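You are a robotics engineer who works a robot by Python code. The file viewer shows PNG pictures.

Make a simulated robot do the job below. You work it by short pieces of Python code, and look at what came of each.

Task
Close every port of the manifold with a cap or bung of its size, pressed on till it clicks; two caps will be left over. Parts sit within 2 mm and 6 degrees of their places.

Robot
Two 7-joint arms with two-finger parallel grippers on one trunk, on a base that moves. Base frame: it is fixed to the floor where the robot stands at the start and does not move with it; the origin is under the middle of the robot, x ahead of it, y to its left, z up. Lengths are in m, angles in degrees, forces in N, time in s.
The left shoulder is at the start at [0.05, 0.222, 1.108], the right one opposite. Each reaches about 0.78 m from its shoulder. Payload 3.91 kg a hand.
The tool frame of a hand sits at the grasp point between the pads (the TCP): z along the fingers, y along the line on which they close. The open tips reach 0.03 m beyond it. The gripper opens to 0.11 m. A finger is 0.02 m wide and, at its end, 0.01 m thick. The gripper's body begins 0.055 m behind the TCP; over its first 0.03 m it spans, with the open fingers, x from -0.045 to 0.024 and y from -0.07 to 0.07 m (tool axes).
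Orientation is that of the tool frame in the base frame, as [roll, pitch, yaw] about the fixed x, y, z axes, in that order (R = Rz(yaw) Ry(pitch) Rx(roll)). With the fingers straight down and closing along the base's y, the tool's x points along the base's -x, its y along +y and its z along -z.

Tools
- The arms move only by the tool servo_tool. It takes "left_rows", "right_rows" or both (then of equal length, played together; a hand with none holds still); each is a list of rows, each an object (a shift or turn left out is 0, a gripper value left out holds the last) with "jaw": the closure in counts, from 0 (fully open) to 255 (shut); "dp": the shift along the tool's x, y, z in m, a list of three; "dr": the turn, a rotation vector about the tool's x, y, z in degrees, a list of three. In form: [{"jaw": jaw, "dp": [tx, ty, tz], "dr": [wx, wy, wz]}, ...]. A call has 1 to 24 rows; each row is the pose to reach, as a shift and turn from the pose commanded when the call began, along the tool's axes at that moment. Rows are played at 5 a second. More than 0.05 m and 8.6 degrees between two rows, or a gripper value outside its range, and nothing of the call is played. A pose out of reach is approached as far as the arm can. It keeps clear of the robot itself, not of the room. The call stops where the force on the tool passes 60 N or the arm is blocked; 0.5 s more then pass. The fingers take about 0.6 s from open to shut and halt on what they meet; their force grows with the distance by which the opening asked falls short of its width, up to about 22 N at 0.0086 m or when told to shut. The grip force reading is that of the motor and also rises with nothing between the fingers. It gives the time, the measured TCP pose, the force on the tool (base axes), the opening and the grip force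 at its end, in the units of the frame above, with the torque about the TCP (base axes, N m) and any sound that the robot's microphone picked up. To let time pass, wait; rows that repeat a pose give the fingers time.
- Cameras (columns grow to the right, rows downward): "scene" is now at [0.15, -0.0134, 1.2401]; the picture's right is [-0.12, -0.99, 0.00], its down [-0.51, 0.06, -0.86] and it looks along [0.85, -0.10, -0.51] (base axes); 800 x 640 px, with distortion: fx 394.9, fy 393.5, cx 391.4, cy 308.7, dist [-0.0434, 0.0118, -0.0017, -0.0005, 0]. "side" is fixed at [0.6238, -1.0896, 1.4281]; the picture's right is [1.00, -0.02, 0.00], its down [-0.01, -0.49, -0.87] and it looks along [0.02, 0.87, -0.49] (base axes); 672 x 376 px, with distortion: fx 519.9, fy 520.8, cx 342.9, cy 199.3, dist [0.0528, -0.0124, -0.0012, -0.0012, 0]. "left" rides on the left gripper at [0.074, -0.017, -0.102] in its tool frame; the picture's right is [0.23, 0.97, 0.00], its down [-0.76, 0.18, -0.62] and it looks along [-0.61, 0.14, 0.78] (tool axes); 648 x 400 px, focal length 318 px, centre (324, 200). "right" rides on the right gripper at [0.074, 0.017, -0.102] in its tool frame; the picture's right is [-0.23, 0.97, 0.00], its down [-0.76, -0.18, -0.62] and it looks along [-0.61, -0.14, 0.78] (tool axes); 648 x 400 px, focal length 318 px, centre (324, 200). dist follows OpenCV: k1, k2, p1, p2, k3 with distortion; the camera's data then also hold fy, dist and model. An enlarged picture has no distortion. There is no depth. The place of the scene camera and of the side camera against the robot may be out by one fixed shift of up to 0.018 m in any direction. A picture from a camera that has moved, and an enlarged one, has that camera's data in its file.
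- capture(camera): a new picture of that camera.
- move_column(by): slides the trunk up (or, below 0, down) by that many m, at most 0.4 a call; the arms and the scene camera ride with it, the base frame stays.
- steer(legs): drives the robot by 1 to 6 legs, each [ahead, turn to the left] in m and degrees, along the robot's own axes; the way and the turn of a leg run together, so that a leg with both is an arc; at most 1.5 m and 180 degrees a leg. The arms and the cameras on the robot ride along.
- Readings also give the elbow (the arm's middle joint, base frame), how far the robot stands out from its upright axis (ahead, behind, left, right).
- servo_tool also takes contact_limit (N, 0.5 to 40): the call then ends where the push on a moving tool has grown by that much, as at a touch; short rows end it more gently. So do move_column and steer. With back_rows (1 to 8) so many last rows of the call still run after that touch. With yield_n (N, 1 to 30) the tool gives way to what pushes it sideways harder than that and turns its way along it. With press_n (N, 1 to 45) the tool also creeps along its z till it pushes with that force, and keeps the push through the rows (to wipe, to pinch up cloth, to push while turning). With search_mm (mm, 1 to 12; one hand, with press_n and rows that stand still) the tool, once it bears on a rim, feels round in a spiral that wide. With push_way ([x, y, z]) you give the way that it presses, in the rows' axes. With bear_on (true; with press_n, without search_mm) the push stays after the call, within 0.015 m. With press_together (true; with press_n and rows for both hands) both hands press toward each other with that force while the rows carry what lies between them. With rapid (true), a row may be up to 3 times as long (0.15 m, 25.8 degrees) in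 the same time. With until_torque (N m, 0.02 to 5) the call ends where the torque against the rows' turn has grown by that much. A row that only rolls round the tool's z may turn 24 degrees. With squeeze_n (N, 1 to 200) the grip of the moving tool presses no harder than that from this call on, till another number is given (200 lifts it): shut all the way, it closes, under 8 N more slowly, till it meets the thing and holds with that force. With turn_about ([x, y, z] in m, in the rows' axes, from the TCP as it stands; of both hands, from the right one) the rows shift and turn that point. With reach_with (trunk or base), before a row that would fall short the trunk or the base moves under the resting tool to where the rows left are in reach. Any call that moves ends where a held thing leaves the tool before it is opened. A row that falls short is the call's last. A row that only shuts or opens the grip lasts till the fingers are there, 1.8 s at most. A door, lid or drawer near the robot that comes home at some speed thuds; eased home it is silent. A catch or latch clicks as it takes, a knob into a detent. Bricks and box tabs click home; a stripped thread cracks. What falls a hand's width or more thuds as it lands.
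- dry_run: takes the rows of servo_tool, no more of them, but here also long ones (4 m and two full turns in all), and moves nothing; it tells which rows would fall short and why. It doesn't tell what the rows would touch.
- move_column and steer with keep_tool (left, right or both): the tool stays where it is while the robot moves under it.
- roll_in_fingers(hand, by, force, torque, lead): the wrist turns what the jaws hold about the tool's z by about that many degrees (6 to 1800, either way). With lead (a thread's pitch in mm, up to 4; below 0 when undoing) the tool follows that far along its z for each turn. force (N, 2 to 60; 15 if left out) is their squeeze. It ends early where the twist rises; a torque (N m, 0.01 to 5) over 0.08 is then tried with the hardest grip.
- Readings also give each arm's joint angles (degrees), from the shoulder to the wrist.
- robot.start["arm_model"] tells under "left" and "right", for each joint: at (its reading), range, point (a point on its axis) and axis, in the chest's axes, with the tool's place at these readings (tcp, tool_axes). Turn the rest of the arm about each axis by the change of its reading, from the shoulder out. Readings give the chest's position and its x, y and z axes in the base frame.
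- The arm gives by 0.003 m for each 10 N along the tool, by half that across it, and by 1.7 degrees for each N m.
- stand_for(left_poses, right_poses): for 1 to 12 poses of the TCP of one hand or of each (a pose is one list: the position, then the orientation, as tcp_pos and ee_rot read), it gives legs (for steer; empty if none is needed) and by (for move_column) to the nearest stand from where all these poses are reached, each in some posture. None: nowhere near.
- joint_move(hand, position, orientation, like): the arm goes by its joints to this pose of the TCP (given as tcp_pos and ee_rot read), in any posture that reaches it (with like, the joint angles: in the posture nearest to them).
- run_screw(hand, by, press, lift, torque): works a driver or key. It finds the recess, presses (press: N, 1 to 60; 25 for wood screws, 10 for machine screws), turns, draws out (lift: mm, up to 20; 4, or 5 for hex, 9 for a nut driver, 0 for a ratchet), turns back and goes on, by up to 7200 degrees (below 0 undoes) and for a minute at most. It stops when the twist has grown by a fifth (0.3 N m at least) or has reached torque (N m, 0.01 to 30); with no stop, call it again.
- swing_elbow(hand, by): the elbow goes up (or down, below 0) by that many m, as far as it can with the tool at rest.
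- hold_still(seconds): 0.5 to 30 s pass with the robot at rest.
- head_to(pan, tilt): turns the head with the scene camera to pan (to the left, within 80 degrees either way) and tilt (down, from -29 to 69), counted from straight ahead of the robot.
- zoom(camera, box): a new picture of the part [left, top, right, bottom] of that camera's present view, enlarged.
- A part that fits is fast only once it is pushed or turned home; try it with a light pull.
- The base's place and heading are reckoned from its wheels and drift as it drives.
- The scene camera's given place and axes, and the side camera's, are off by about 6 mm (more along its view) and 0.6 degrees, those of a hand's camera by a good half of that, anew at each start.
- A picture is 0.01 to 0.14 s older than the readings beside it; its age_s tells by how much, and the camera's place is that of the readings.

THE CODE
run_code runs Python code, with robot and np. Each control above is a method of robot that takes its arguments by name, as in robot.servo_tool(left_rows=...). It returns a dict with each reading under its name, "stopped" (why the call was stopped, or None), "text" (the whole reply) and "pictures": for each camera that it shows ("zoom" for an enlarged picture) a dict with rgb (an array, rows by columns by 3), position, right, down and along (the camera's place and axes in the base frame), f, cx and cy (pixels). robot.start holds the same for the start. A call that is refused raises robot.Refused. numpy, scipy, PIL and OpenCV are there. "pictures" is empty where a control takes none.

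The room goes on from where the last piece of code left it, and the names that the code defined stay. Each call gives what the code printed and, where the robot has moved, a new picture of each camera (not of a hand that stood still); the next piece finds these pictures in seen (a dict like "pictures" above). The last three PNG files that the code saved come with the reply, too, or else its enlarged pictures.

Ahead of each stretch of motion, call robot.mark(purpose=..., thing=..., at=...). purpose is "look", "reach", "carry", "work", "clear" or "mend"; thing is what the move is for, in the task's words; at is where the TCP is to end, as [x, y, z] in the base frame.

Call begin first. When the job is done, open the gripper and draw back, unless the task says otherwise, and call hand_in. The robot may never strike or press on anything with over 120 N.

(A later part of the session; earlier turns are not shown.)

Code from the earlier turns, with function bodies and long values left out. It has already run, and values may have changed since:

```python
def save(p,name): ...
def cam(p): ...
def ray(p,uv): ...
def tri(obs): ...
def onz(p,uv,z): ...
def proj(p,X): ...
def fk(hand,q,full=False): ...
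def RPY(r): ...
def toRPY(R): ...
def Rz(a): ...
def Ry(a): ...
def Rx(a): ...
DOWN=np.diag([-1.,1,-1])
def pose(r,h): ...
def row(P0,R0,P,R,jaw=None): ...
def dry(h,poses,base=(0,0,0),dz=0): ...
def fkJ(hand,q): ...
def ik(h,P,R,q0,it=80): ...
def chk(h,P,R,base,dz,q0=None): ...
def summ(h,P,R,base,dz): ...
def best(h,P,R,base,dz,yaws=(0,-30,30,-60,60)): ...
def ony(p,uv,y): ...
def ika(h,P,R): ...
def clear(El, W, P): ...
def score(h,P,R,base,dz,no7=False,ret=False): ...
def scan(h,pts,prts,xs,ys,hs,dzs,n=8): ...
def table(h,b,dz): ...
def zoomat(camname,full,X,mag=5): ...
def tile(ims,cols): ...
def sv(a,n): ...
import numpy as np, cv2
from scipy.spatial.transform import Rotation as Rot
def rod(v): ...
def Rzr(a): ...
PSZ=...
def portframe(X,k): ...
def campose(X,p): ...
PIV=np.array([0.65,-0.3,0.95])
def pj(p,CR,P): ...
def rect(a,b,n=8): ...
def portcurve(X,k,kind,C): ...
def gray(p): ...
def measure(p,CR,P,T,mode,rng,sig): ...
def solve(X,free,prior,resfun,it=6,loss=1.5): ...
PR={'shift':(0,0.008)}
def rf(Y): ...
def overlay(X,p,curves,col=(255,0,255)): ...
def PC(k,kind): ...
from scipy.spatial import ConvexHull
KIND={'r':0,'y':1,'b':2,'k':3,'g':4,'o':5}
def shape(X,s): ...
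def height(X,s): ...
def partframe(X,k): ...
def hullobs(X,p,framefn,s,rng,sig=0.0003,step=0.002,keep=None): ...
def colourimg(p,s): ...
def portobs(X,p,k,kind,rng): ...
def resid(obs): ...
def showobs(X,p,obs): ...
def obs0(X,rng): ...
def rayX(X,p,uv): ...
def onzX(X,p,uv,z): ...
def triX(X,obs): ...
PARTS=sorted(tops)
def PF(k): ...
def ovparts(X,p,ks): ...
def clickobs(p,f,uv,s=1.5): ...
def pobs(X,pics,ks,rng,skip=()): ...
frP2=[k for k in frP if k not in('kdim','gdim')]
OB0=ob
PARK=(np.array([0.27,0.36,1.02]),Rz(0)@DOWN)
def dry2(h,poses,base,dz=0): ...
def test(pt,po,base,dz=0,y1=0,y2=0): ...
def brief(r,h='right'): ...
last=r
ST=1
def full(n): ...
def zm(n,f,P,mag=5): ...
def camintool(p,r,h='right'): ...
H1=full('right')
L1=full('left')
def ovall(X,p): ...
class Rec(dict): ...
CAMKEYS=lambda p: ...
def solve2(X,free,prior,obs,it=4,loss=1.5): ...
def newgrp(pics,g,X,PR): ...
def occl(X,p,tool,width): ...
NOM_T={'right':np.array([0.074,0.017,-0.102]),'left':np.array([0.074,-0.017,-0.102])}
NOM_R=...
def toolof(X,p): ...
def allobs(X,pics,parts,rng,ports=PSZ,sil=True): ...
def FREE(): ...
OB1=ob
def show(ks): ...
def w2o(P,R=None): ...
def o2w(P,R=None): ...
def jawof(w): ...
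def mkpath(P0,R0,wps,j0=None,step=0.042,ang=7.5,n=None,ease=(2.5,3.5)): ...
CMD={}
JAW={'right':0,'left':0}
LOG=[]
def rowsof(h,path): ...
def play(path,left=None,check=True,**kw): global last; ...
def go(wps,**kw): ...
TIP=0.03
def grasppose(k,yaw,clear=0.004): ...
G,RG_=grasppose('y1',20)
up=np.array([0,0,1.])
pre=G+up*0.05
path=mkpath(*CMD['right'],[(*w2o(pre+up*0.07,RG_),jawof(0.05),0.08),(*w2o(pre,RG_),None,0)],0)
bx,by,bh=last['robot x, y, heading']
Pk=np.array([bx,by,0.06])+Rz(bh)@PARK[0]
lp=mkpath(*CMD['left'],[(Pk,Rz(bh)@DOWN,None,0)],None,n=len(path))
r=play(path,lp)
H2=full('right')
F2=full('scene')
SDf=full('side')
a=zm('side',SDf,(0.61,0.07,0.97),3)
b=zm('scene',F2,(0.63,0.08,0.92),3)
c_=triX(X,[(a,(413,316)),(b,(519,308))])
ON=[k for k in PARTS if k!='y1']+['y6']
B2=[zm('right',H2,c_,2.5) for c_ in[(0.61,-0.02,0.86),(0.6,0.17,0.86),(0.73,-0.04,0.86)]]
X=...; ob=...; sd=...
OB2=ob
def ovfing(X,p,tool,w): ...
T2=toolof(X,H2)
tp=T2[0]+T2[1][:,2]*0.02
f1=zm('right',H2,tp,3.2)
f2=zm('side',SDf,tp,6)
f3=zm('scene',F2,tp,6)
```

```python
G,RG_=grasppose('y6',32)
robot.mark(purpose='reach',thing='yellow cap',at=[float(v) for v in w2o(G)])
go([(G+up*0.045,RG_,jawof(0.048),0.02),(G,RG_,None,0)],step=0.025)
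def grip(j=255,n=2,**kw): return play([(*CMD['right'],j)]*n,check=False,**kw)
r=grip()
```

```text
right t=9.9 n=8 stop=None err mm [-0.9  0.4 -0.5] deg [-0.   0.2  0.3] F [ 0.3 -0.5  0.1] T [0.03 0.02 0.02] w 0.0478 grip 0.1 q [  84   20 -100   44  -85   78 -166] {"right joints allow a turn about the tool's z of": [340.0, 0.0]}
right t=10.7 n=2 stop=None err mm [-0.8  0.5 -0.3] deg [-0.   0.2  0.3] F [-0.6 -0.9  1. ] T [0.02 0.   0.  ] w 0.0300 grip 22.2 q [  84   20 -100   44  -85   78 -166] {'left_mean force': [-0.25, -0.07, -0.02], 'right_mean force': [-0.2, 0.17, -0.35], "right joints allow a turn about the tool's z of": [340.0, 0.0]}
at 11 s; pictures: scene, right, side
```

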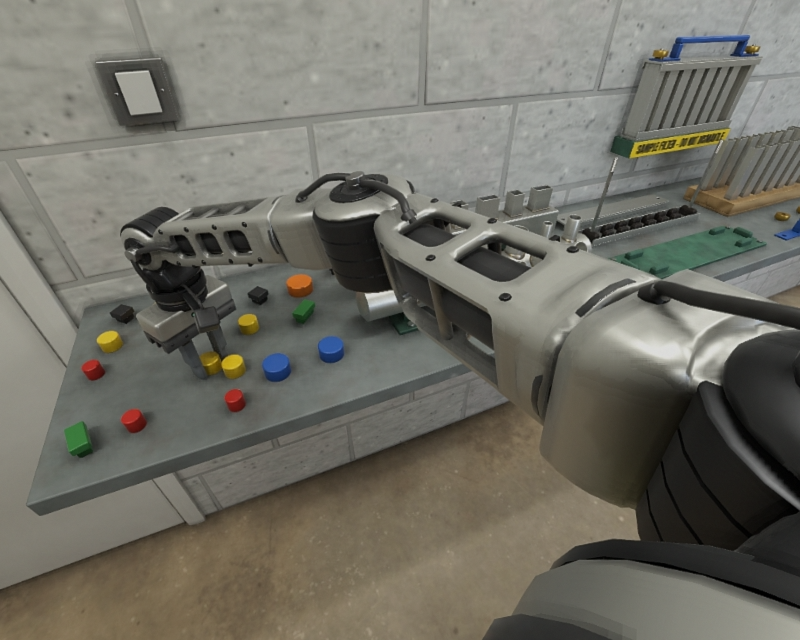

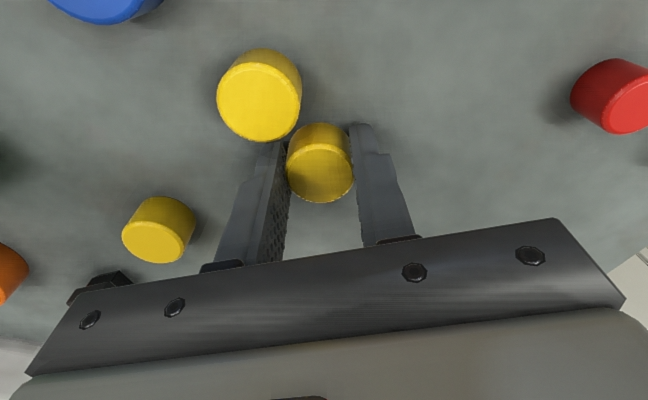

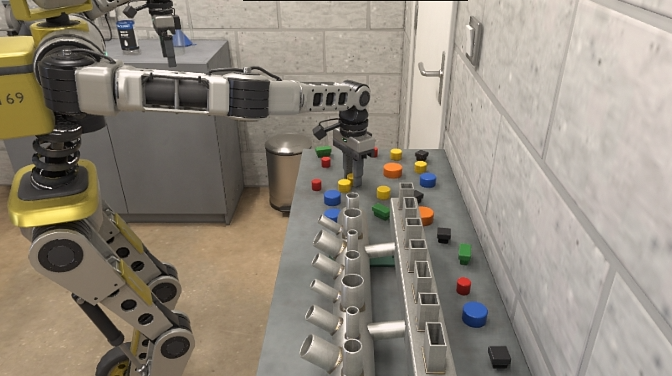

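```python
def intool(p):
    q={k:v for k,v in p.items() if k not in('st','grp','mask')};q['position']=NOM_T['right'];q['right'],q['down'],q['along']=NOM_R['right'];q['st']='none';return q
def HF(key): return lambda Y:(Y[key][:3],rod(Y[key][3:])@DOWN)
NH=[0];HOBS=[]
def heldobs(X,q,key,s,rng):
    return hullobs(X,q,HF(key),s,rng,sig=0.0002,step=0.001)
def fingmask(X,q,w,pad=0.0):
    "what the fingers hide, in a picture given in the tool frame"
    CR=campose(X,q);m=np.zeros(q['rgb'].shape[:2],np.uint8)
    for g in(1,-1):
        A=np.array([[a,g*b,c] for a in(-.0105,.0105) for b in(w/2-0.0008,w/2+.013) for c in(-.05,.031)]);u=pj(q,CR,A);cv2.fillConvexPoly(m,u[ConvexHull(u).vertices].astype(np.int32),1)
    return m>0
def lookheld(k,f,key=None,z0=None,yaw=0):
    global X,sd
    s=KIND[k[0]];new=key is None
    if new:
        NH[0]+=1;key='h%d'%NH[0];X[key]=np.array([0,0,z0,0,0,yaw]);PR[key]=(X[key].copy(),np.array([0.004,0.00015,0.003,0.005,0.02,0.01 if s in(3,4) else 1e-4]))
    P,R=toolof(X,f);z=zm('right',f,P+R@(X[key][:3]+[0,0,0.011]),2.6 if s in(2,4) else 3.2);q=intool(z);q['mask']=fingmask(X,q,last['right_gripper_width'])
    for rng in(0.004,0.0015,0.0007):
        b=heldobs(X,q,key,s,rng);X,sd,r_=solve2(X,[key],PR,[b])
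    print(key,np.round(X[key][:3]*1000,2),np.round(np.degrees(X[key][3:]),2),'sd',np.round(sd[key][:3]*1000,2),'n',len(r_),'med',np.round(np.median(np.abs(r_)),2))
    return key,b,q,z
H3=full('right');newgrp([H3],'b3',X,PR)
hk,hb,hq,hz=lookheld('y6',H3,z0=0.012)
B3=[zm('right',H3,partframe(X,k)[0],3) for k in('y2','r1','y5')]
for p in B3: p['grp']='b3';p['mask']=occl(X,p,toolof(X,p),0.03)
for rng in(0.003,0.001):
    ob=[hullobs(X,p,PF(k),KIND[k[0]],rng) for p,k in zip(B3,('y2','r1','y5'))];X,sd,r_=solve2(X,FREE()+[hk],PR,OB0+OB1+OB2+ob+[hb])
OB3=ob+[hb];HK=[hk];show(['tz','right_t','right_r','st1','picb3',hk]);print(toolof(X,H3)[0],G)
sv(showobs(X,hq,[hb]),'a.png')
def portpose(po,yaw,gap,hk,s):
    "tool pose that holds the part's lower end gap above the rim"
    c,Rp=portframe(X,po);R=Rp@Rz(yaw)@DOWN;hp,hR=HF(hk)(X);bot=hp-hR[:,2]*height(X,s)
    return c+Rp[:,2]*gap-R@bot,R
Pp_,Rp_=portpose('s3',0,0.012,hk,1);nn=-Rp_[:,2]
robot.mark(purpose='carry',thing='yellow cap',at=[float(v) for v in w2o(Pp_-nn*0.031)])
def slerp(A,B,t): return A@Rot.from_rotvec(Rot.from_matrix(A.T@B).as_rotvec()*t).as_matrix()
r=go([(G+up*0.09,RG_,None,0.06),(Pp_+nn*0.07,Rp_,None,0.05),(Pp_,Rp_,None,0)])
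```

```text
h1 [-1.24 -0.86 12.25] [ 0.84 -1.35  0.  ] sd [0.4  0.08 0.32] n 66 med 0.29
tz [849.5] [1.5]
right_t [ 2.2 -0.9 -1.1] [0.4 1.4 1.4]
right_r [-3.8  1.7  1.7] [0.9 1.2 1.4]
st1 [ 0.8  2.7 -0.  -0.3  0.   4.7] [0.8 0.8 0.4 0.6 0.7 0.9]
picb3 [ 0.  -0.1  0.4 -0.4 -0.5  0.1] [0.4 0.5 0.4 0.8 0.8 0.6]
h1 [-1.7 -0.  12.6  2.8  9.  -0. ] [ 1.4  0.1  1.4  4.7 16.8  0.1]
[0.6697 0.0462 0.8839] [0.6712 0.0454 0.8835]
right t=14.6 n=17 stop=None err mm [-1.5  1.1  0. ] deg [ 0.   0.1 -0. ] F [-0.  -0.6 -0.8] T [ 0.01  0.01 -0.01] w 0.0300 grip 21.9 q [ 109  127 -117  120 -134   37 -144] {"right joints allow a turn about the tool's z of": [350.0, -80.0]}
at 15 s; pictures: scene, right, side, a.png
```

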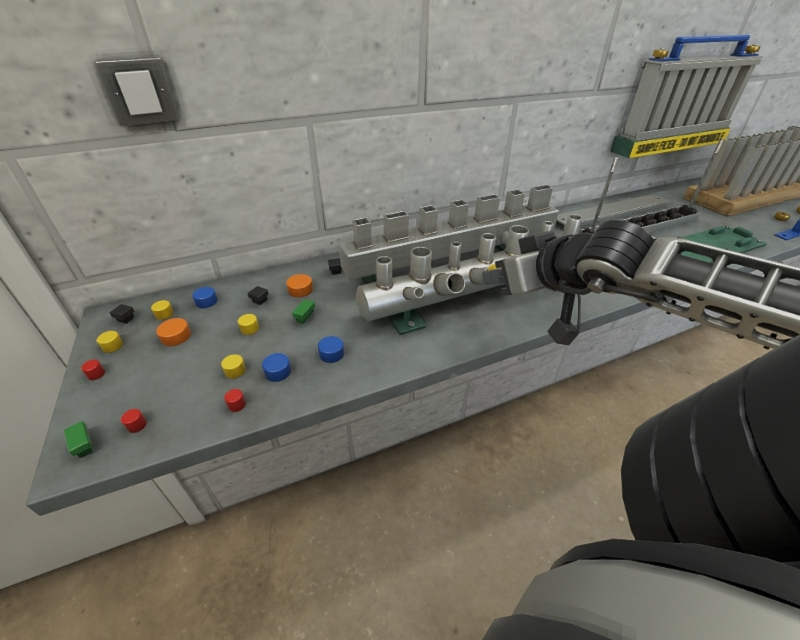

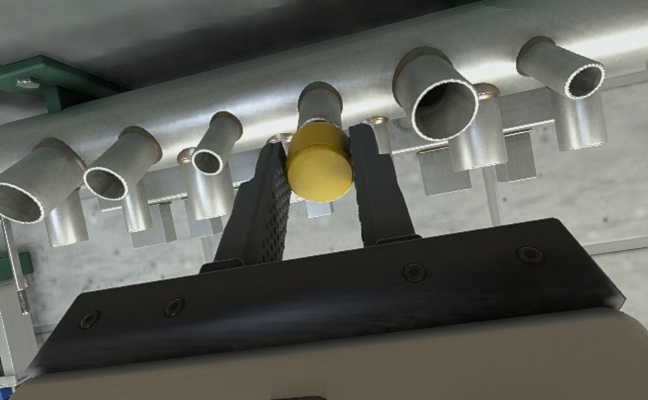

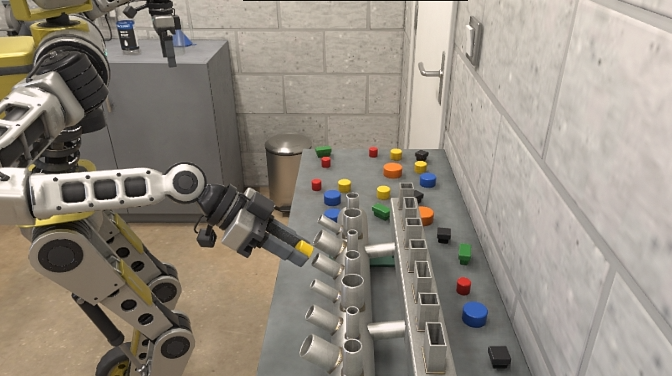

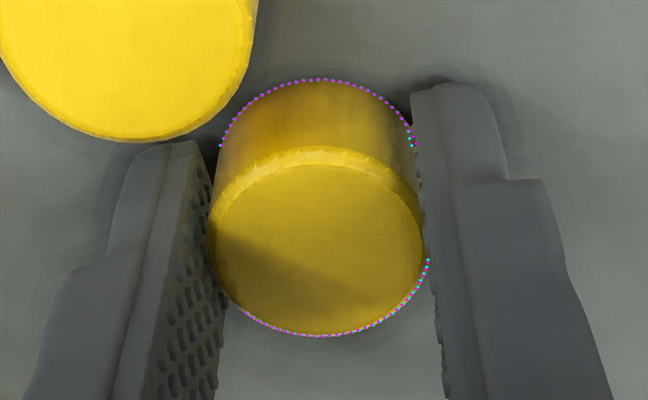

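```python
def blocked(Pt,Ct,w,m=0.0006):
    "points and camera in the tool frame; true where a finger or the body lies between"
    out=np.zeros(len(Pt),bool);d=Ct-Pt
    bxs=[((-.047,-.072,-.25),(.026,.072,-.053))]
    for g in(1,-1):
        for th,z1 in((.0125,.0305),(.019,.003)):
            ys=sorted([g*(w/2-m),g*(w/2+th)]);bxs.append(((-.0105-m,ys[0],-.06),(.0105+m,ys[1],z1+m)))
    for lo,hi in bxs:
        t0=(np.array(lo)-Pt)/(d+1e-12);t1=(np.array(hi)-Pt)/(d+1e-12);a=np.minimum(t0,t1).max(1);b=np.maximum(t0,t1).min(1)
        out|=(a<b)&(b>0)&(a<1)
    return out
def heldworld(X,p,H,hk,s,rng):
    def fr_(Y):
        P,R=toolof(Y,H);hp,hR=HF(hk)(Y);return P+R@hp,R@hR
    P,R=toolof(X,H);w=last['right_gripper_width']
    b=hullobs(X,p,fr_,s,rng,sig=0.0003,step=0.001,keep=lambda Lp,Pw,C:~blocked((Pw-P)@R,R.T@(C-P),w)&((Lp[:,2]>-0.0125)|(s not in(3,4))))
    if b: b['dep']={hk,'pic%s'%H['grp'],'st%s'%H['st'],'crad','ch','bh','kdim','gdim'}
    return b
def offset(X,H,hk,s,po):
    P,R=toolof(X,H);hp,hR=HF(hk)(X);c,Rp=portframe(X,po);bot=P+R@(hp-hR[:,2]*height(X,s));Rr=Rp.T@R@hR
    return Rp.T@(bot-c),np.degrees([Rr[0,2],Rr[1,2],np.arctan2(Rr[1,0],Rr[0,0])])
NG=[3];DONE={}
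def partmask(X,p,fr_,s,grow=0.0015):
    CR=campose(X,p);c,R=fr_;m=np.zeros(p['rgb'].shape[:2],np.uint8);d=(c-CR[0])@CR[1][2]
    if d<0.04: return m>0
    for A in shape(X,s):
        u=np.clip(pj(p,CR,c+A@R.T),-2e4,2e4);cv2.fillConvexPoly(m,u[ConvexHull(u).vertices].astype(np.int32),1)
    k=int(grow*p['f']/d)*2+1
    return cv2.dilate(m,np.ones((k,k),np.uint8))>0
def seated(X,po):
    c,Rp=portframe(X,po);return c+Rp[:,2]*(0.003 if po[0]!='q' else 0.012),Rp
def align(po,hk,k,glob=False,extra=()):
    global X,sd
    s=KIND[k[0]];NG[0]+=1;g='b%d'%NG[0];H=full('right');newgrp([H],g,X,PR);T=toolof(X,H);w=last['right_gripper_width']
    Z=[]
    for l,t in((0,0),(216,0),(432,0),(0,120),(432,110),(216,125)):
        p=robot.zoom(camera='right',box=[l,t,l+216,t+133])['pictures']['zoom'];p.update(cam='right',st=ST,grp=g)
        hp,hR=HF(hk)(X);p['mask']=occl(X,p,T,w)|partmask(X,p,(T[0]+T[1]@hp,T[1]@hR),s)
        for d in DONE: p['mask']|=partmask(X,p,seated(X,d),PSZ[d])
        Z.append(p)
    _,hb,hq,hz=lookheld(k,H,hk)
    cpos=T[0]+T[1]@[0,0,0.03];sz=zm('side',SDf,cpos,6);sc=zm('scene',full('scene'),cpos,6);newgrp([sc],'a%d'%NG[0],X,PR)
    for p in(sz,sc):
        p['mask2']=occl(X,p,T,w)
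    op=[q for q in PSZ if q not in DONE]
    for rng in(0.003,0.0015,0.0008):
        ob=allobs(X,Z,[],rng,op)
        ob+=[o for o in (hullobs(X,p,PF(e),KIND[e[0]],rng) for p in Z for e in extra) if o]
        o2=[heldobs(X,hq,hk,s,min(rng,0.001))]
        if rng<0.003: o2+=[heldworld(X,sz,H,hk,s,rng)]
        ob+=[o for o in o2 if o]
        if glob and rng<0.003: X,sd,r_=solve2(X,FREE()+HK+([hk] if hk not in HK else []),PR,GOBS+ob)
        else: X,sd,r_=solve2(X,['pic'+g,hk],PR,ob)
    r_=resid(ob)(X);o,an=offset(X,H,hk,s,po)
    print('align',po,'n',len(r_),'med %.2f'%np.median(np.abs(r_)),'offset mm',np.round(o*1000,2),'tilt/yaw',np.round(an,1),'pic',np.round(X['pic'+g]*1000,1),'h',np.round(X[hk][:3]*1000,2))
    sv(tile([showobs(X,p,ob) for p in(Z[0],Z[2],hq)]+[overlay(X,dict(sz,rgb=showobs(X,sz,ob)),[PC(po,'rim')],(0,255,0))],2),'a.png')
    return dict(H=H,ob=ob,Z=Z,sz=sz,sc=sc,o=o,an=an,po=po,hk=hk,s=s,k=k)
GOBS=OB0+OB1+OB2+OB3
AL=align('s3',hk,'y6',glob=True)
show(['mpos','myaw','pitch','q','s','sang','tz','ch','crad','right_t','right_r','st1',hk])
```

```text
h1 [-1.75  0.01 12.8 ] [ 0.02  0.18 -0.  ] sd [0.37 0.09 0.3 ] n 61 med 0.11
align s3 n 443 med 0.23 offset mm [-0.62  0.63 14.19] tilt/yaw [-0.1 -0.  -0.1] pic [-0.4  0.1  0.1  0.7  0.2  0.1] h [-1.81 -0.02 11.25]
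mpos [ 653.2 -431.6  974.2] [1.1 0.8 0.9]
myaw [-32.3] [1.2]
pitch [63.9] [0.]
q [99.8 -0.  20.9] [0.1 0.  0. ]
s [-60.   -0.  -31.2] [0. 0. 0.]
sang [947.4] [0.9]
tz [850.4] [0.9]
ch [22.] [0.]
crad [11.9 15.3 19.7 23.8] [0. 0. 0. 0.]
right_t [ 2.3  0.1 -1.5] [0.3 0.8 0.8]
right_r [-3.6  1.4  2. ] [0.9 0.8 0.8]
st1 [ 0.7  2.6 -0.  -0.1 -0.1  4.6] [0.8 0.8 0.4 0.6 0.6 0.9]
h1 [-1.8 -0.  11.3  0.9 -4.  -0. ] [0.7 0.1 0.8 3.4 5.5 0.1]
at 15 s; pictures: a.png
```

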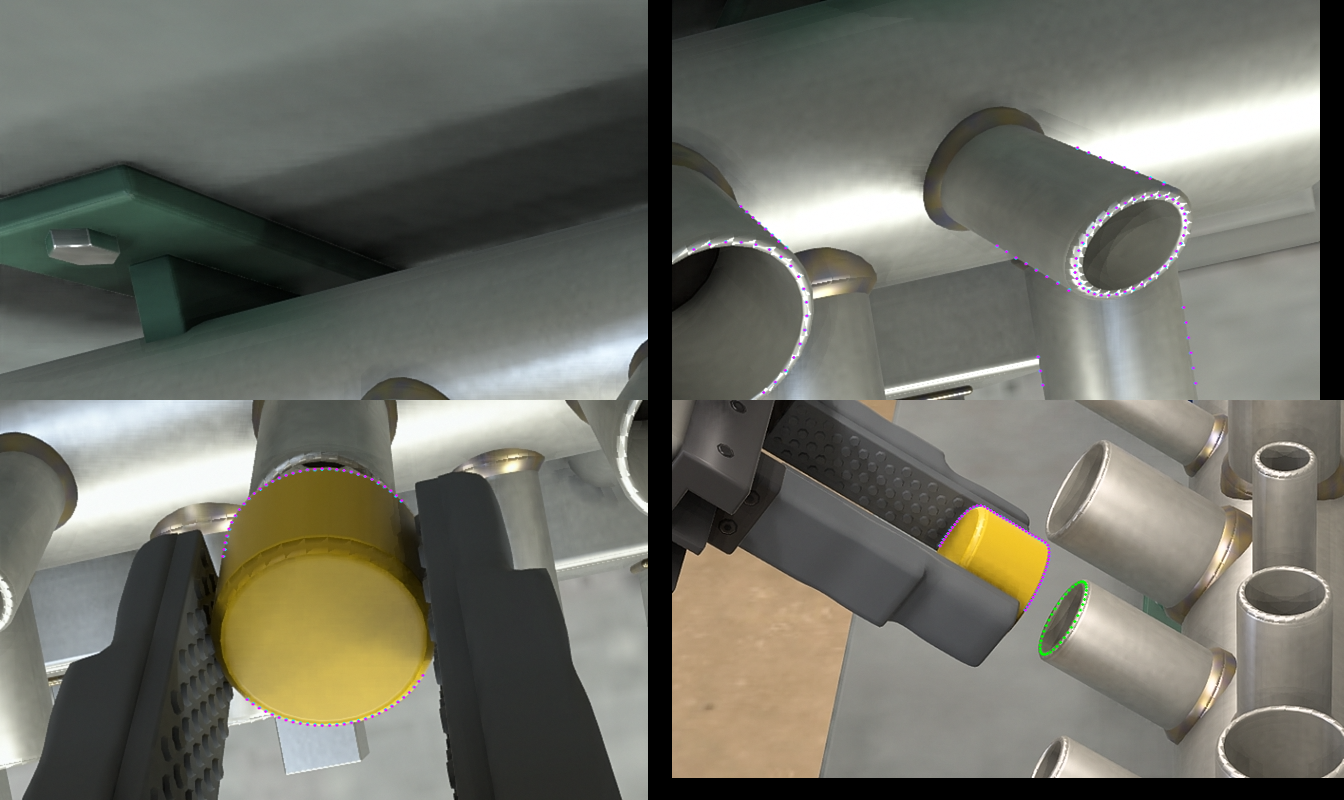

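```python
GOBS=GOBS+AL['ob'];HK.append(hk)
def inspath(AL,depth,first=0.004):
    c,Rp=portframe(X,AL['po']);Rp=w2o(c,Rp)[1];o=AL['o'];P,R=CMD['right'];AL['P0']=P-Rp@o;AL['n']=Rp[:,2];AL['R']=R
    ds=[max(first,o[2]*0.5)]+list(np.linspace(0,-depth,int(np.ceil(depth/0.005))+1))
    return [(AL['P0']+AL['n']*d,R,None) for d in ds]
def depth(AL,r=None):
    P,R=pose(r or last,'right');d=AL['P0']-P;return np.round([d@AL['n']*1000,*(-(R.T@d)[:2]*1000)],1)
pa=inspath(AL,0.024)
robot.mark(purpose='work',thing='yellow cap onto its port',at=[float(v) for v in AL['P0']-AL['n']*0.019])
r=play(pa,contact_limit=10);print(depth(AL))
```

```text
right t=16.9 n=7 stop=stopped in row 7 (right hand): the force on the tool changed by as much as was asked; the commanded pose now lies on the row's line, as far along as the tool got err mm [-5.7  0.5  3. ] deg [-0.  -0.1  0. ] F [ 2.   0.7 -3.3] T [-0.03 -0.06 -0.03] w 0.0300 grip 22.1 q [ 112  121 -123  114 -138   34 -140] {"right joints allow a turn about the tool's z of": [350.0, -70.0], 'heard': 'snap', 'stopped in row 7 (right hand)': "the force on the tool changed by as much as was asked; the commanded pose now lies on the row's line, as far along as the tool got"}
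[17.6  0.9  0.3]
at 17 s; pictures: scene, right, side
```

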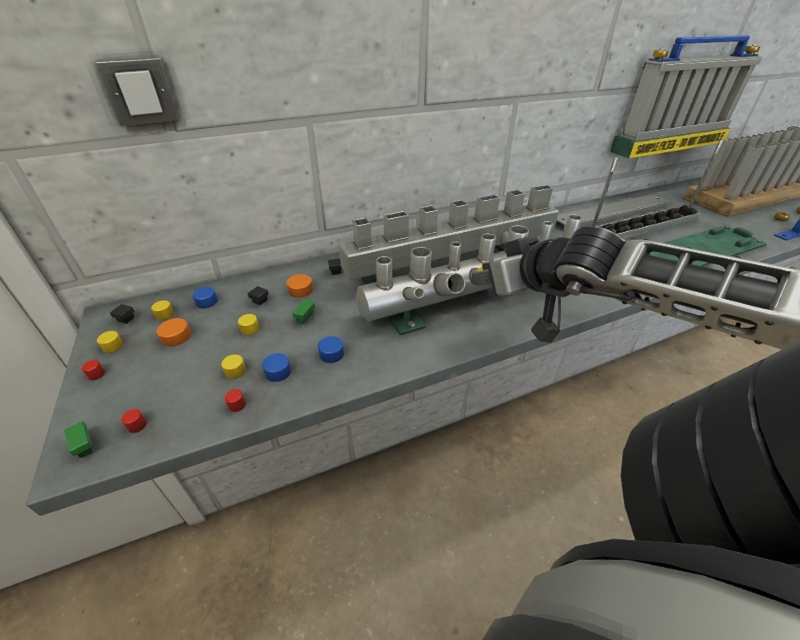

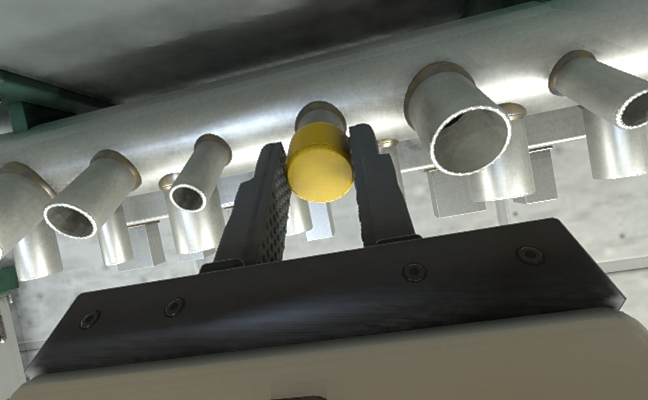

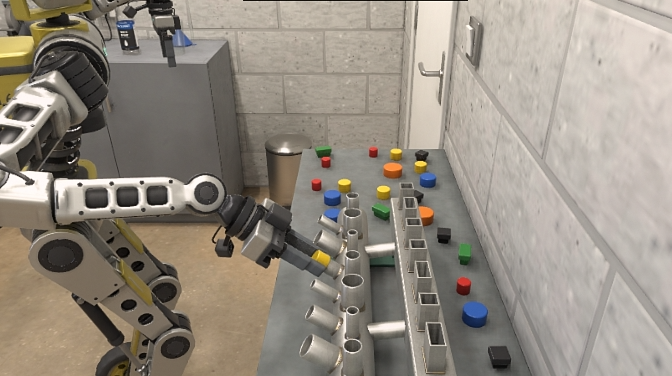

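```python
print(r['text'][-900:])
A2=align('s3',hk,'y6')
def pull(d=0.0025):
    P,R=CMD['right'];r=play([(P-R[:,2]*d,R,None)]*2,check=False);return r
robot.mark(purpose='work',thing='light pull on the yellow cap',at=[float(v) for v in CMD['right'][0]])
r=pull(0.003);print(depth(AL))
```

```text
, 131.1, -74.1, 109.1, -139.1]
left_elbow: [-0.1088, 0.512, 1.1686]
right_tcp_pos: [0.5796, -0.3999, 0.9494]
right_ee_rot: [180.0, 54.3, 177.9]
right_wrist_force: [-3.8, 0.8, 0.3]
right_torque: [-0.01, -0.06, 0.04]
right_gripper_width: 0.03
right_finger_force: 22.1
right_joint angles: [111.6, 121.3, -122.9, 114.1, -138.0, 33.9, -139.6]
right_elbow: [0.1506, -0.4677, 1.104]
right joints allow a turn about the tool's z of: [350.0, -70.0]
trunk travel left (down, up): [-0.41, 0.072]
robot x, y, heading: [0.0393, 0.007, 22.4]
stands out: [0.384, 0.293, 0.583, 0.62]
chest position: [0.0367, 0.0094, 1.1675]
chest axes: [[0.9255, 0.3789, 0.0003], [-0.3789, 0.9255, -0.0002], [-0.0004, 0.0, 1.0]]
head pan, tilt: [-48.0, 38.0]
heard: snap
stopped in row 7 (right hand): the force on the tool changed by as much as was asked; the commanded pose now lies on the row's line, as far along as the tool got
h1 [-2.25 -0.07 11.88] [ 0.05 -0.16  0.  ] sd [0.38 0.09 0.3 ] n 61 med 0.16
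align s3 n 352 med 0.24 offset mm [  0.01   0.18 -18.85] tilt/yaw [-0.6 -0.3 -0. ] pic [-0.4  0.5 -0.9  2.   0.8  1.2] h [-1.75  0.01 11.16]
right t=17.5 n=2 stop=None err mm [ 2.5 -0.1 -1.8] deg [0.  0.4 0.1] F [2.  2.5 4.9] T [-0.03 -0.07 -0.03] w 0.0300 grip 21.9 q [ 111  121 -122  114 -138   34 -140] {"right joints allow a turn about the tool's z of": [350.0, -70.0]}
[17.7  0.7  0.3]
at 18 s; pictures: scene, side, a.png
```

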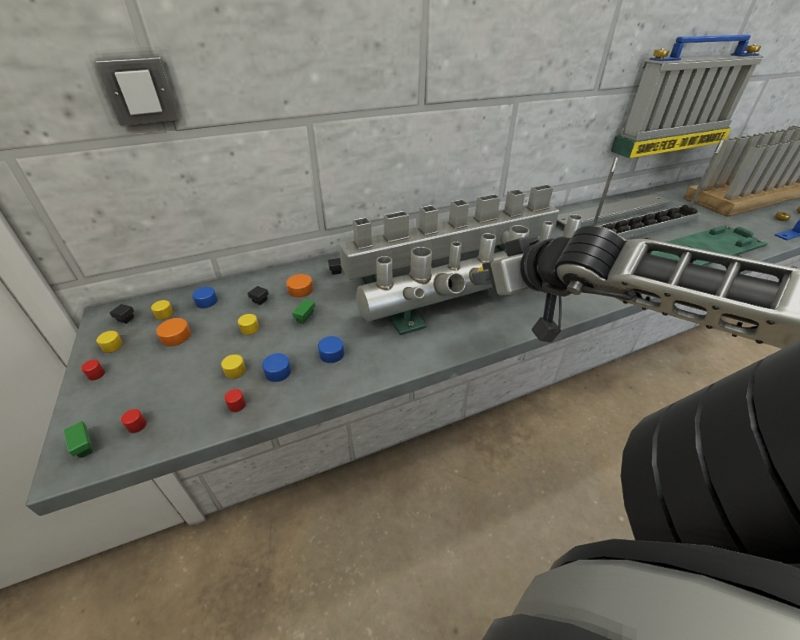

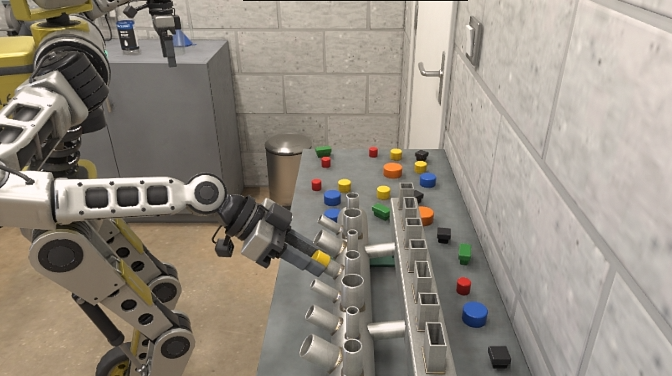

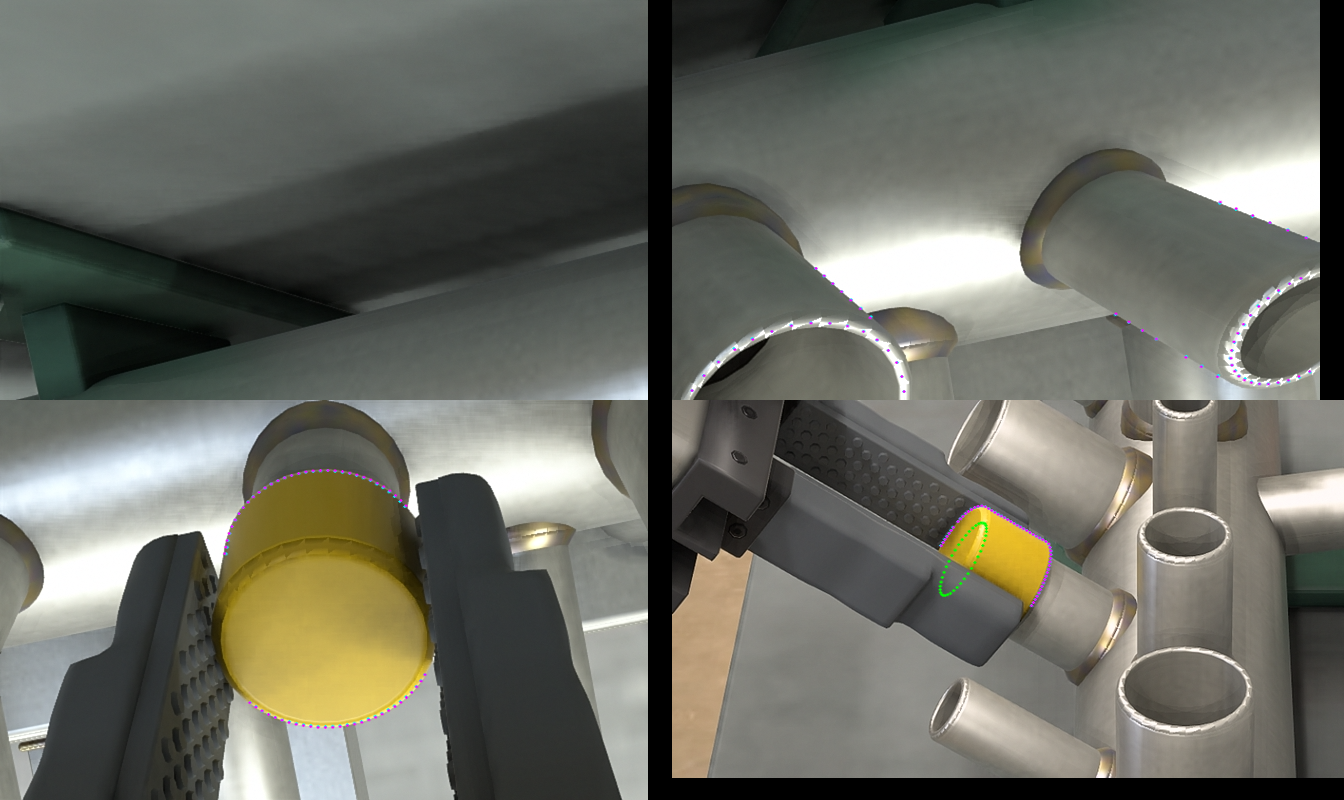

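```python
DONE['s3']='y6';ON.remove('y6')
WID={0:0.0238,1:0.0306,2:0.0394}
def anchor():
    "re-anchor my record of the commanded pose on the readings after a free move"
    P,R=pose(last,'right');CMD['right'][0]=CMD['right'][0]+0.6*(P-CMD['right'][0])
    CMD['right'][1]=slerp(CMD['right'][1],R,0.3)
def leave(AL,wrel,then,back=0.06,**kw):
    "open, draw back along the port and flow on to the waypoints in then"
    P,R=CMD['right'];j=jawof(wrel);JAW['right']=j;Pw,Rw=o2w(P,R)
    wps=[(Pw-Rw[:,2]*back,Rw,None,back-0.028)]+then
    path=mkpath(P,R,[(*w2o(a,b),jj,bl) for a,b,jj,bl in wps],j,**kw)
    if len(path)>23: path=mkpath(P,R,[(*w2o(a,b),jj,bl) for a,b,jj,bl in wps],j,n=23,ease=(2,2.5))
    r=play([(P,R,j)]+path);anchor();return r
def prepick(k,yaw,h=0.045):
    G,R=grasppose(k,yaw);return [(G+up*(h+0.06),R,jawof(WID[KIND[k[0]]]+0.018),0.06),(G+up*h,R,None,0)]
robot.mark(purpose='reach',thing='red cap',at=[float(v) for v in w2o(grasppose('r2',8)[0])])
r=leave(AL,0.0306+0.014,prepick('r2',8),back=0.07)
def locate(k,others=None):
    "where the hand stands against the loose parts, and whether part k is where it was"
    global X,sd
    NG[0]+=1;g='b%d'%NG[0];H=full('right');newgrp([H],g,X,PR);T=toolof(X,H);w=last['right_gripper_width'];CR=campose(X,H)
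    H['mask']=occl(X,H,T,w);ks=[]
    for e in ON:
        c=partframe(X,e)[0];u,v=pj(H,CR,c)[0]
        if (c-CR[0])@CR[1][2]>0.05 and 25<u<623 and 20<v<380 and not H['mask'][int(v),int(u)] and np.linalg.norm(c-T[0])<0.2: ks.append(e)
    ks=sorted([e for e in ks if e!=k and (others is None or e in others)],key=lambda e:np.linalg.norm(partframe(X,e)[0]-T[0]))[:4];Z={}
    for e in [k]+ks:
        p=zm('right',H,partframe(X,e)[0]-up*0.011,2.6);p['grp']=g;p['mask']=occl(X,p,T,w);Z[e]=p
    old=X['p_'+k].copy();key='p_'+k;X0=dict(X)
    pr=dict(PR);pr[key]=(old,np.array([0.002,0.002,0.05 if k[0] in'kg' else 1e-4]) if ks else np.array([0.0003,0.0003,0.05 if k[0] in'kg' else 1e-4]))
    for rng in(0.004,0.002,0.001):
        ob={e:hullobs(X,Z[e],PF(e),KIND[e[0]],rng,keep=(lambda Lp,Pw,C:Lp[:,2]>-0.0125) if e[0] in'kg' else None) for e in Z};
        if ob[k] is None: sv(ovparts(X,H,ON),'a.png');raise RuntimeError('part %s not found'%k)
        X,sd,r_=solve2(X,['pic'+g,key],pr,[b for b in ob.values() if b])
    rk=resid([ob[k]])(X);T=toolof(X,H);c,Rk=partframe(X,k)
    print('locate',k,'with',ks,'n',len(rk),'med %.2f'%np.median(np.abs(rk)),'moved mm',np.round((X[key]-old)*1000,1),'pic',np.round(X['pic'+g]*1000,1),'hand-cmd',np.round((T[0]-o2w(CMD['right'][0]))*1000,1))
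    sv(tile([ovparts(X,H,ON),showobs(X,Z[k],[ob[k]])],2),'a.png')
    L=dict(k=k,T=T,c=c,Rk=Rk,n=len(rk),med=np.median(np.abs(rk)),moved=np.linalg.norm((X[key]-old)[:2]),ob=[b for b in ob.values() if b],H=H)
    X[key]=old
    return L
LC=locate('r2')
```

```text
right t=21.9 n=17 stop=None err mm [-1.3  1.7 -2.1] deg [-0.   0.1 -0.2] F [-0.1 -0.7  0.3] T [ 0.02 -0.01  0.02] w 0.0420 grip 0.1 q [  94   36 -106   84  -85   77 -119] {"right joints allow a turn about the tool's z of": [290.0, -50.0]}
locate r2 with ['y2', 'r1', 'b3'] n 43 med 0.18 moved mm [0.  0.1 0. ] pic [-0.5  0.2 -0.3  0.8  0.7  1.1] hand-cmd [-0.2  0.2  0.8]
at 22 s; pictures: scene, right, side, a.png
```

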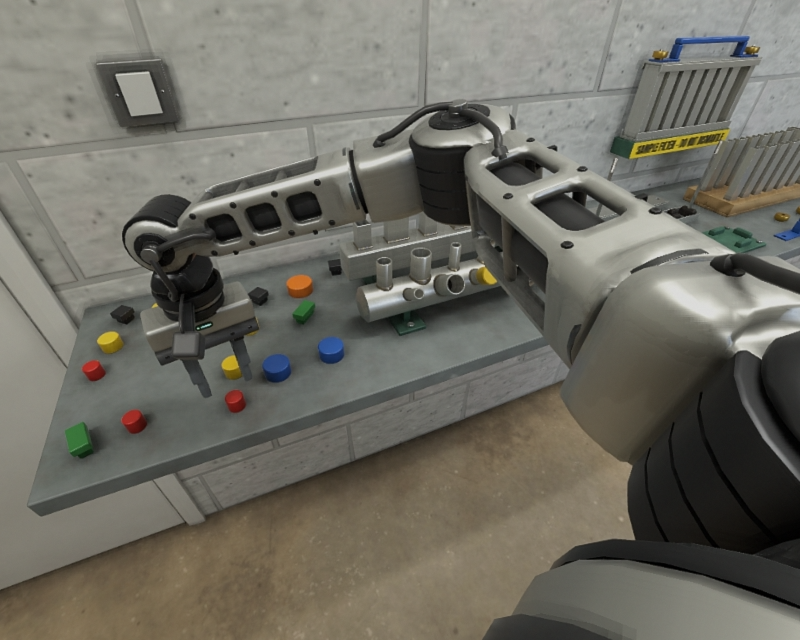

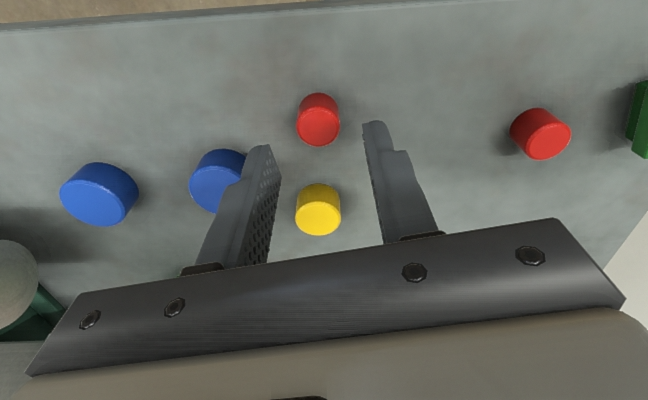

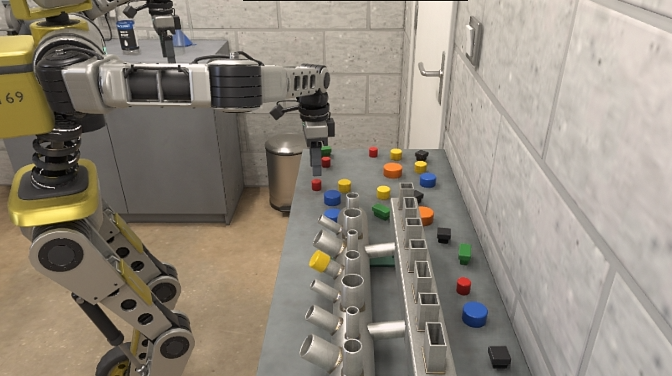

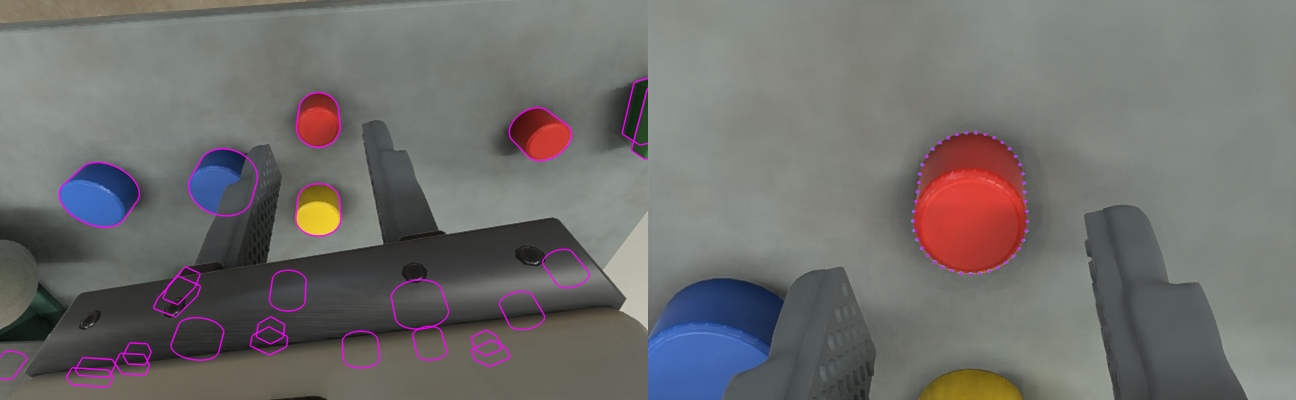

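```python
NAME={'r':'red cap','y':'yellow cap','b':'blue cap','k':'black square bung','g':'green oblong bung'}
def take(L,zc=0.004):
    k=L['k'];s=KIND[k[0]];T=L['T'];Pc,Rc=CMD['right']
    G=np.array([L['c'][0],L['c'][1],X['tz'][0]+zc+TIP]);Gc=Pc+w2o(G)-w2o(T[0])
    play(mkpath(Pc,Rc,[(Gc,Rc,None,0)],JAW['right'],step=0.022,ease=(1.5,2)))
    r=grip(n=1);w=r['right_gripper_width']
    if abs(w-WID[s])>0.003: raise RuntimeError('width %.4f'%w)
    NH[0]+=1;key='h%d'%NH[0];X[key]=np.array([0,0,zc+TIP-height(X,s),0,0,0]);PR[key]=(X[key].copy(),np.array([0.003,0.00015,0.0005,0.005,0.015,1e-4]))
    H=full('right');hk,hb,hq,hz=lookheld(k,H,key);ON.remove(k)
    return hk
def carry(k,hk,po,yaw,gap=0.012,via=(),lift=0.09,back=0.07):
    Pp,Rp=portpose(po,yaw,gap,hk,KIND[k[0]]);nn=portframe(X,po)[1][:,2];P,R=o2w(*CMD['right'])
    robot.mark(purpose='carry',thing=NAME[k[0]],at=[float(v) for v in w2o(Pp-nn*(gap+0.019))])
    r=go([(P+up*lift,R,None,lift-0.03)]+list(via)+[(Pp+nn*back,Rp,None,back*0.7),(Pp,Rp,None,0)]);anchor()
    if abs(r['right_gripper_width']-WID[KIND[k[0]]])>0.003: raise RuntimeError('lost')
hk=take(LC)
carry('r2',hk,'s4',-12)
AL=align('s4',hk,'r2',glob=True)
```

```text
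right t=23.2 n=4 stop=None err mm [-2.4 -0.6  0.9] deg [-0.  -0.  -0.1] F [-1.1  0.4  0.7] T [ 0.   -0.01  0.01] w 0.0420 grip 0.0 q [  89   36 -107   82  -88   72 -119] {"right joints allow a turn about the tool's z of": [290.0, -50.0]}
right t=23.9 n=1 stop=None err mm [-2.4 -0.7  0.7] deg [-0.  -0.  -0.1] F [ 0.  -0.1 -0.4] T [-0.01 -0.02  0.  ] w 0.0224 grip 22.4 q [  89   36 -107   82  -88   72 -119] {'left_mean force': [0.15, 0.18, 0.01], 'right_mean force': [-0.04, 0.04, -0.14], "right joints allow a turn about the tool's z of": [290.0, -50.0]}
h2 [-1.72 -0.11 11.61] [0.14 0.23 0.  ] sd [0.33 0.1  0.34] n 40 med 0.1
right t=27.9 n=18 stop=None err mm [ 2.1 -0.8 -0.3] deg [-0.2  0.4  0.1] F [-0.   0.9  0.9] T [ 0.01 -0.01  0.01] w 0.0224 grip 22.0 q [ 100  126 -110  109 -116   28 -149] {"right joints allow a turn about the tool's z of": [350.0, -90.0]}
h2 [-1.76 -0.09 11.66] [0.08 0.18 0.  ] sd [0.33 0.1  0.33] n 40 med 0.12
align s4 n 219 med 0.26 offset mm [ 1.34 -0.59  9.16] tilt/yaw [  0.7   0.1 -11.9] pic [-0.4  0.2  0.8  0.   0.1  0.7] h [-2.05 -0.01 11.81]
at 28 s; pictures: scene, right, side, a.png
```

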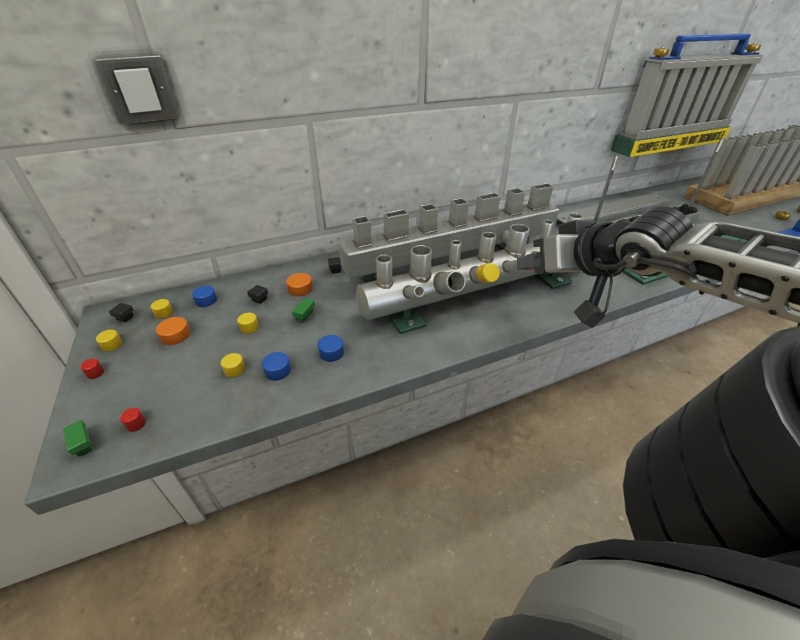

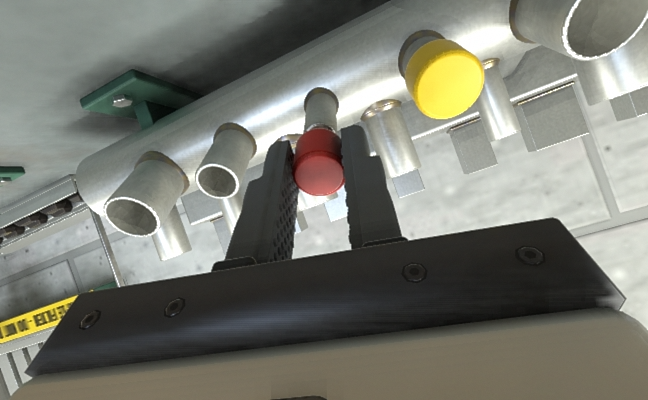

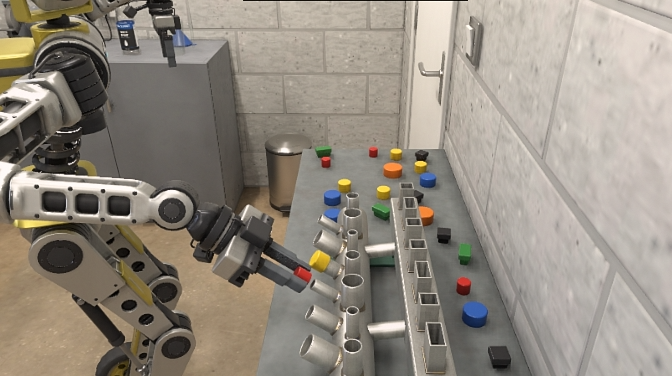

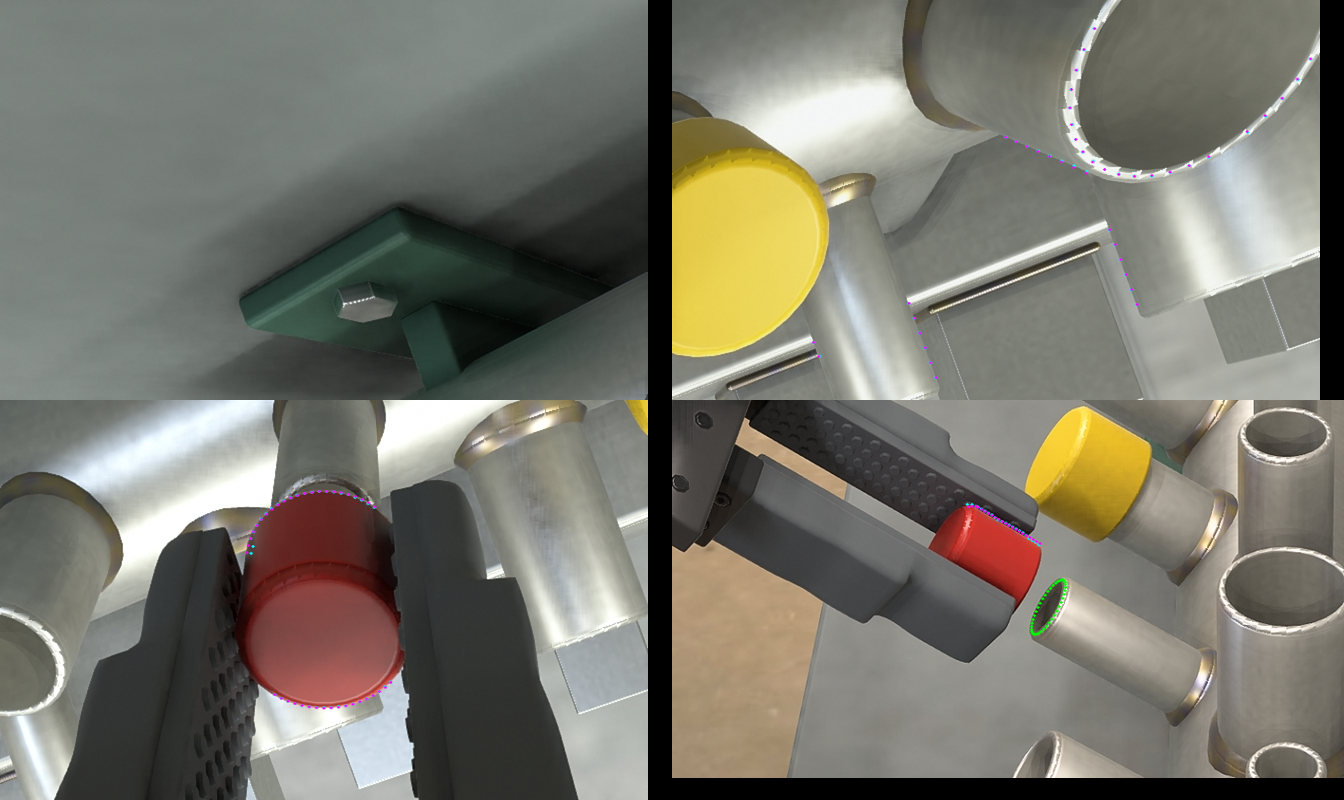

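```python
def ovheld(X,p,H,hk,s):
    im=p['rgb'].copy();CR=campose(X,p);P,R=toolof(X,H);hp,hR=HF(hk)(X)
    for A in shape(X,s):
        u=pj(p,CR,P+R@hp+A@(R@hR).T);cv2.polylines(im,[(u[ConvexHull(u).vertices]*16).astype(np.int32)],True,(255,0,255),1,cv2.LINE_AA,4)
    return im
sv(cv2.resize(ovheld(X,AL['sz'],AL['H'],hk,0)[70:270,230:450],None,fx=3,fy=3,interpolation=cv2.INTER_CUBIC),'a.png')
show(['mpos','right_t','right_r','side_t','side_r','st1',hk])
```

```text
mpos [ 653.6 -431.6  973.8] [1.  0.7 0.6]
right_t [ 2.3  0.2 -1.1] [0.2 0.5 0.5]
right_r [-3.4  1.7  2. ] [0.8 0.7 0.7]
side_t [ 0.3 -4.7  0.7] [2.3 2.4 2.6]
side_r [ 0.1 -3.   3. ] [0.1 0.9 0.5]
st1 [ 0.5  2.6 -0.  -0.3 -0.1  4.6] [0.8 0.7 0.4 0.5 0.6 0.9]
h2 [-2.  -0.  11.8  1.6  5.7 -0. ] [0.6 0.1 0.4 4.5 8.7 0.1]
at 28 s; pictures: a.png
```

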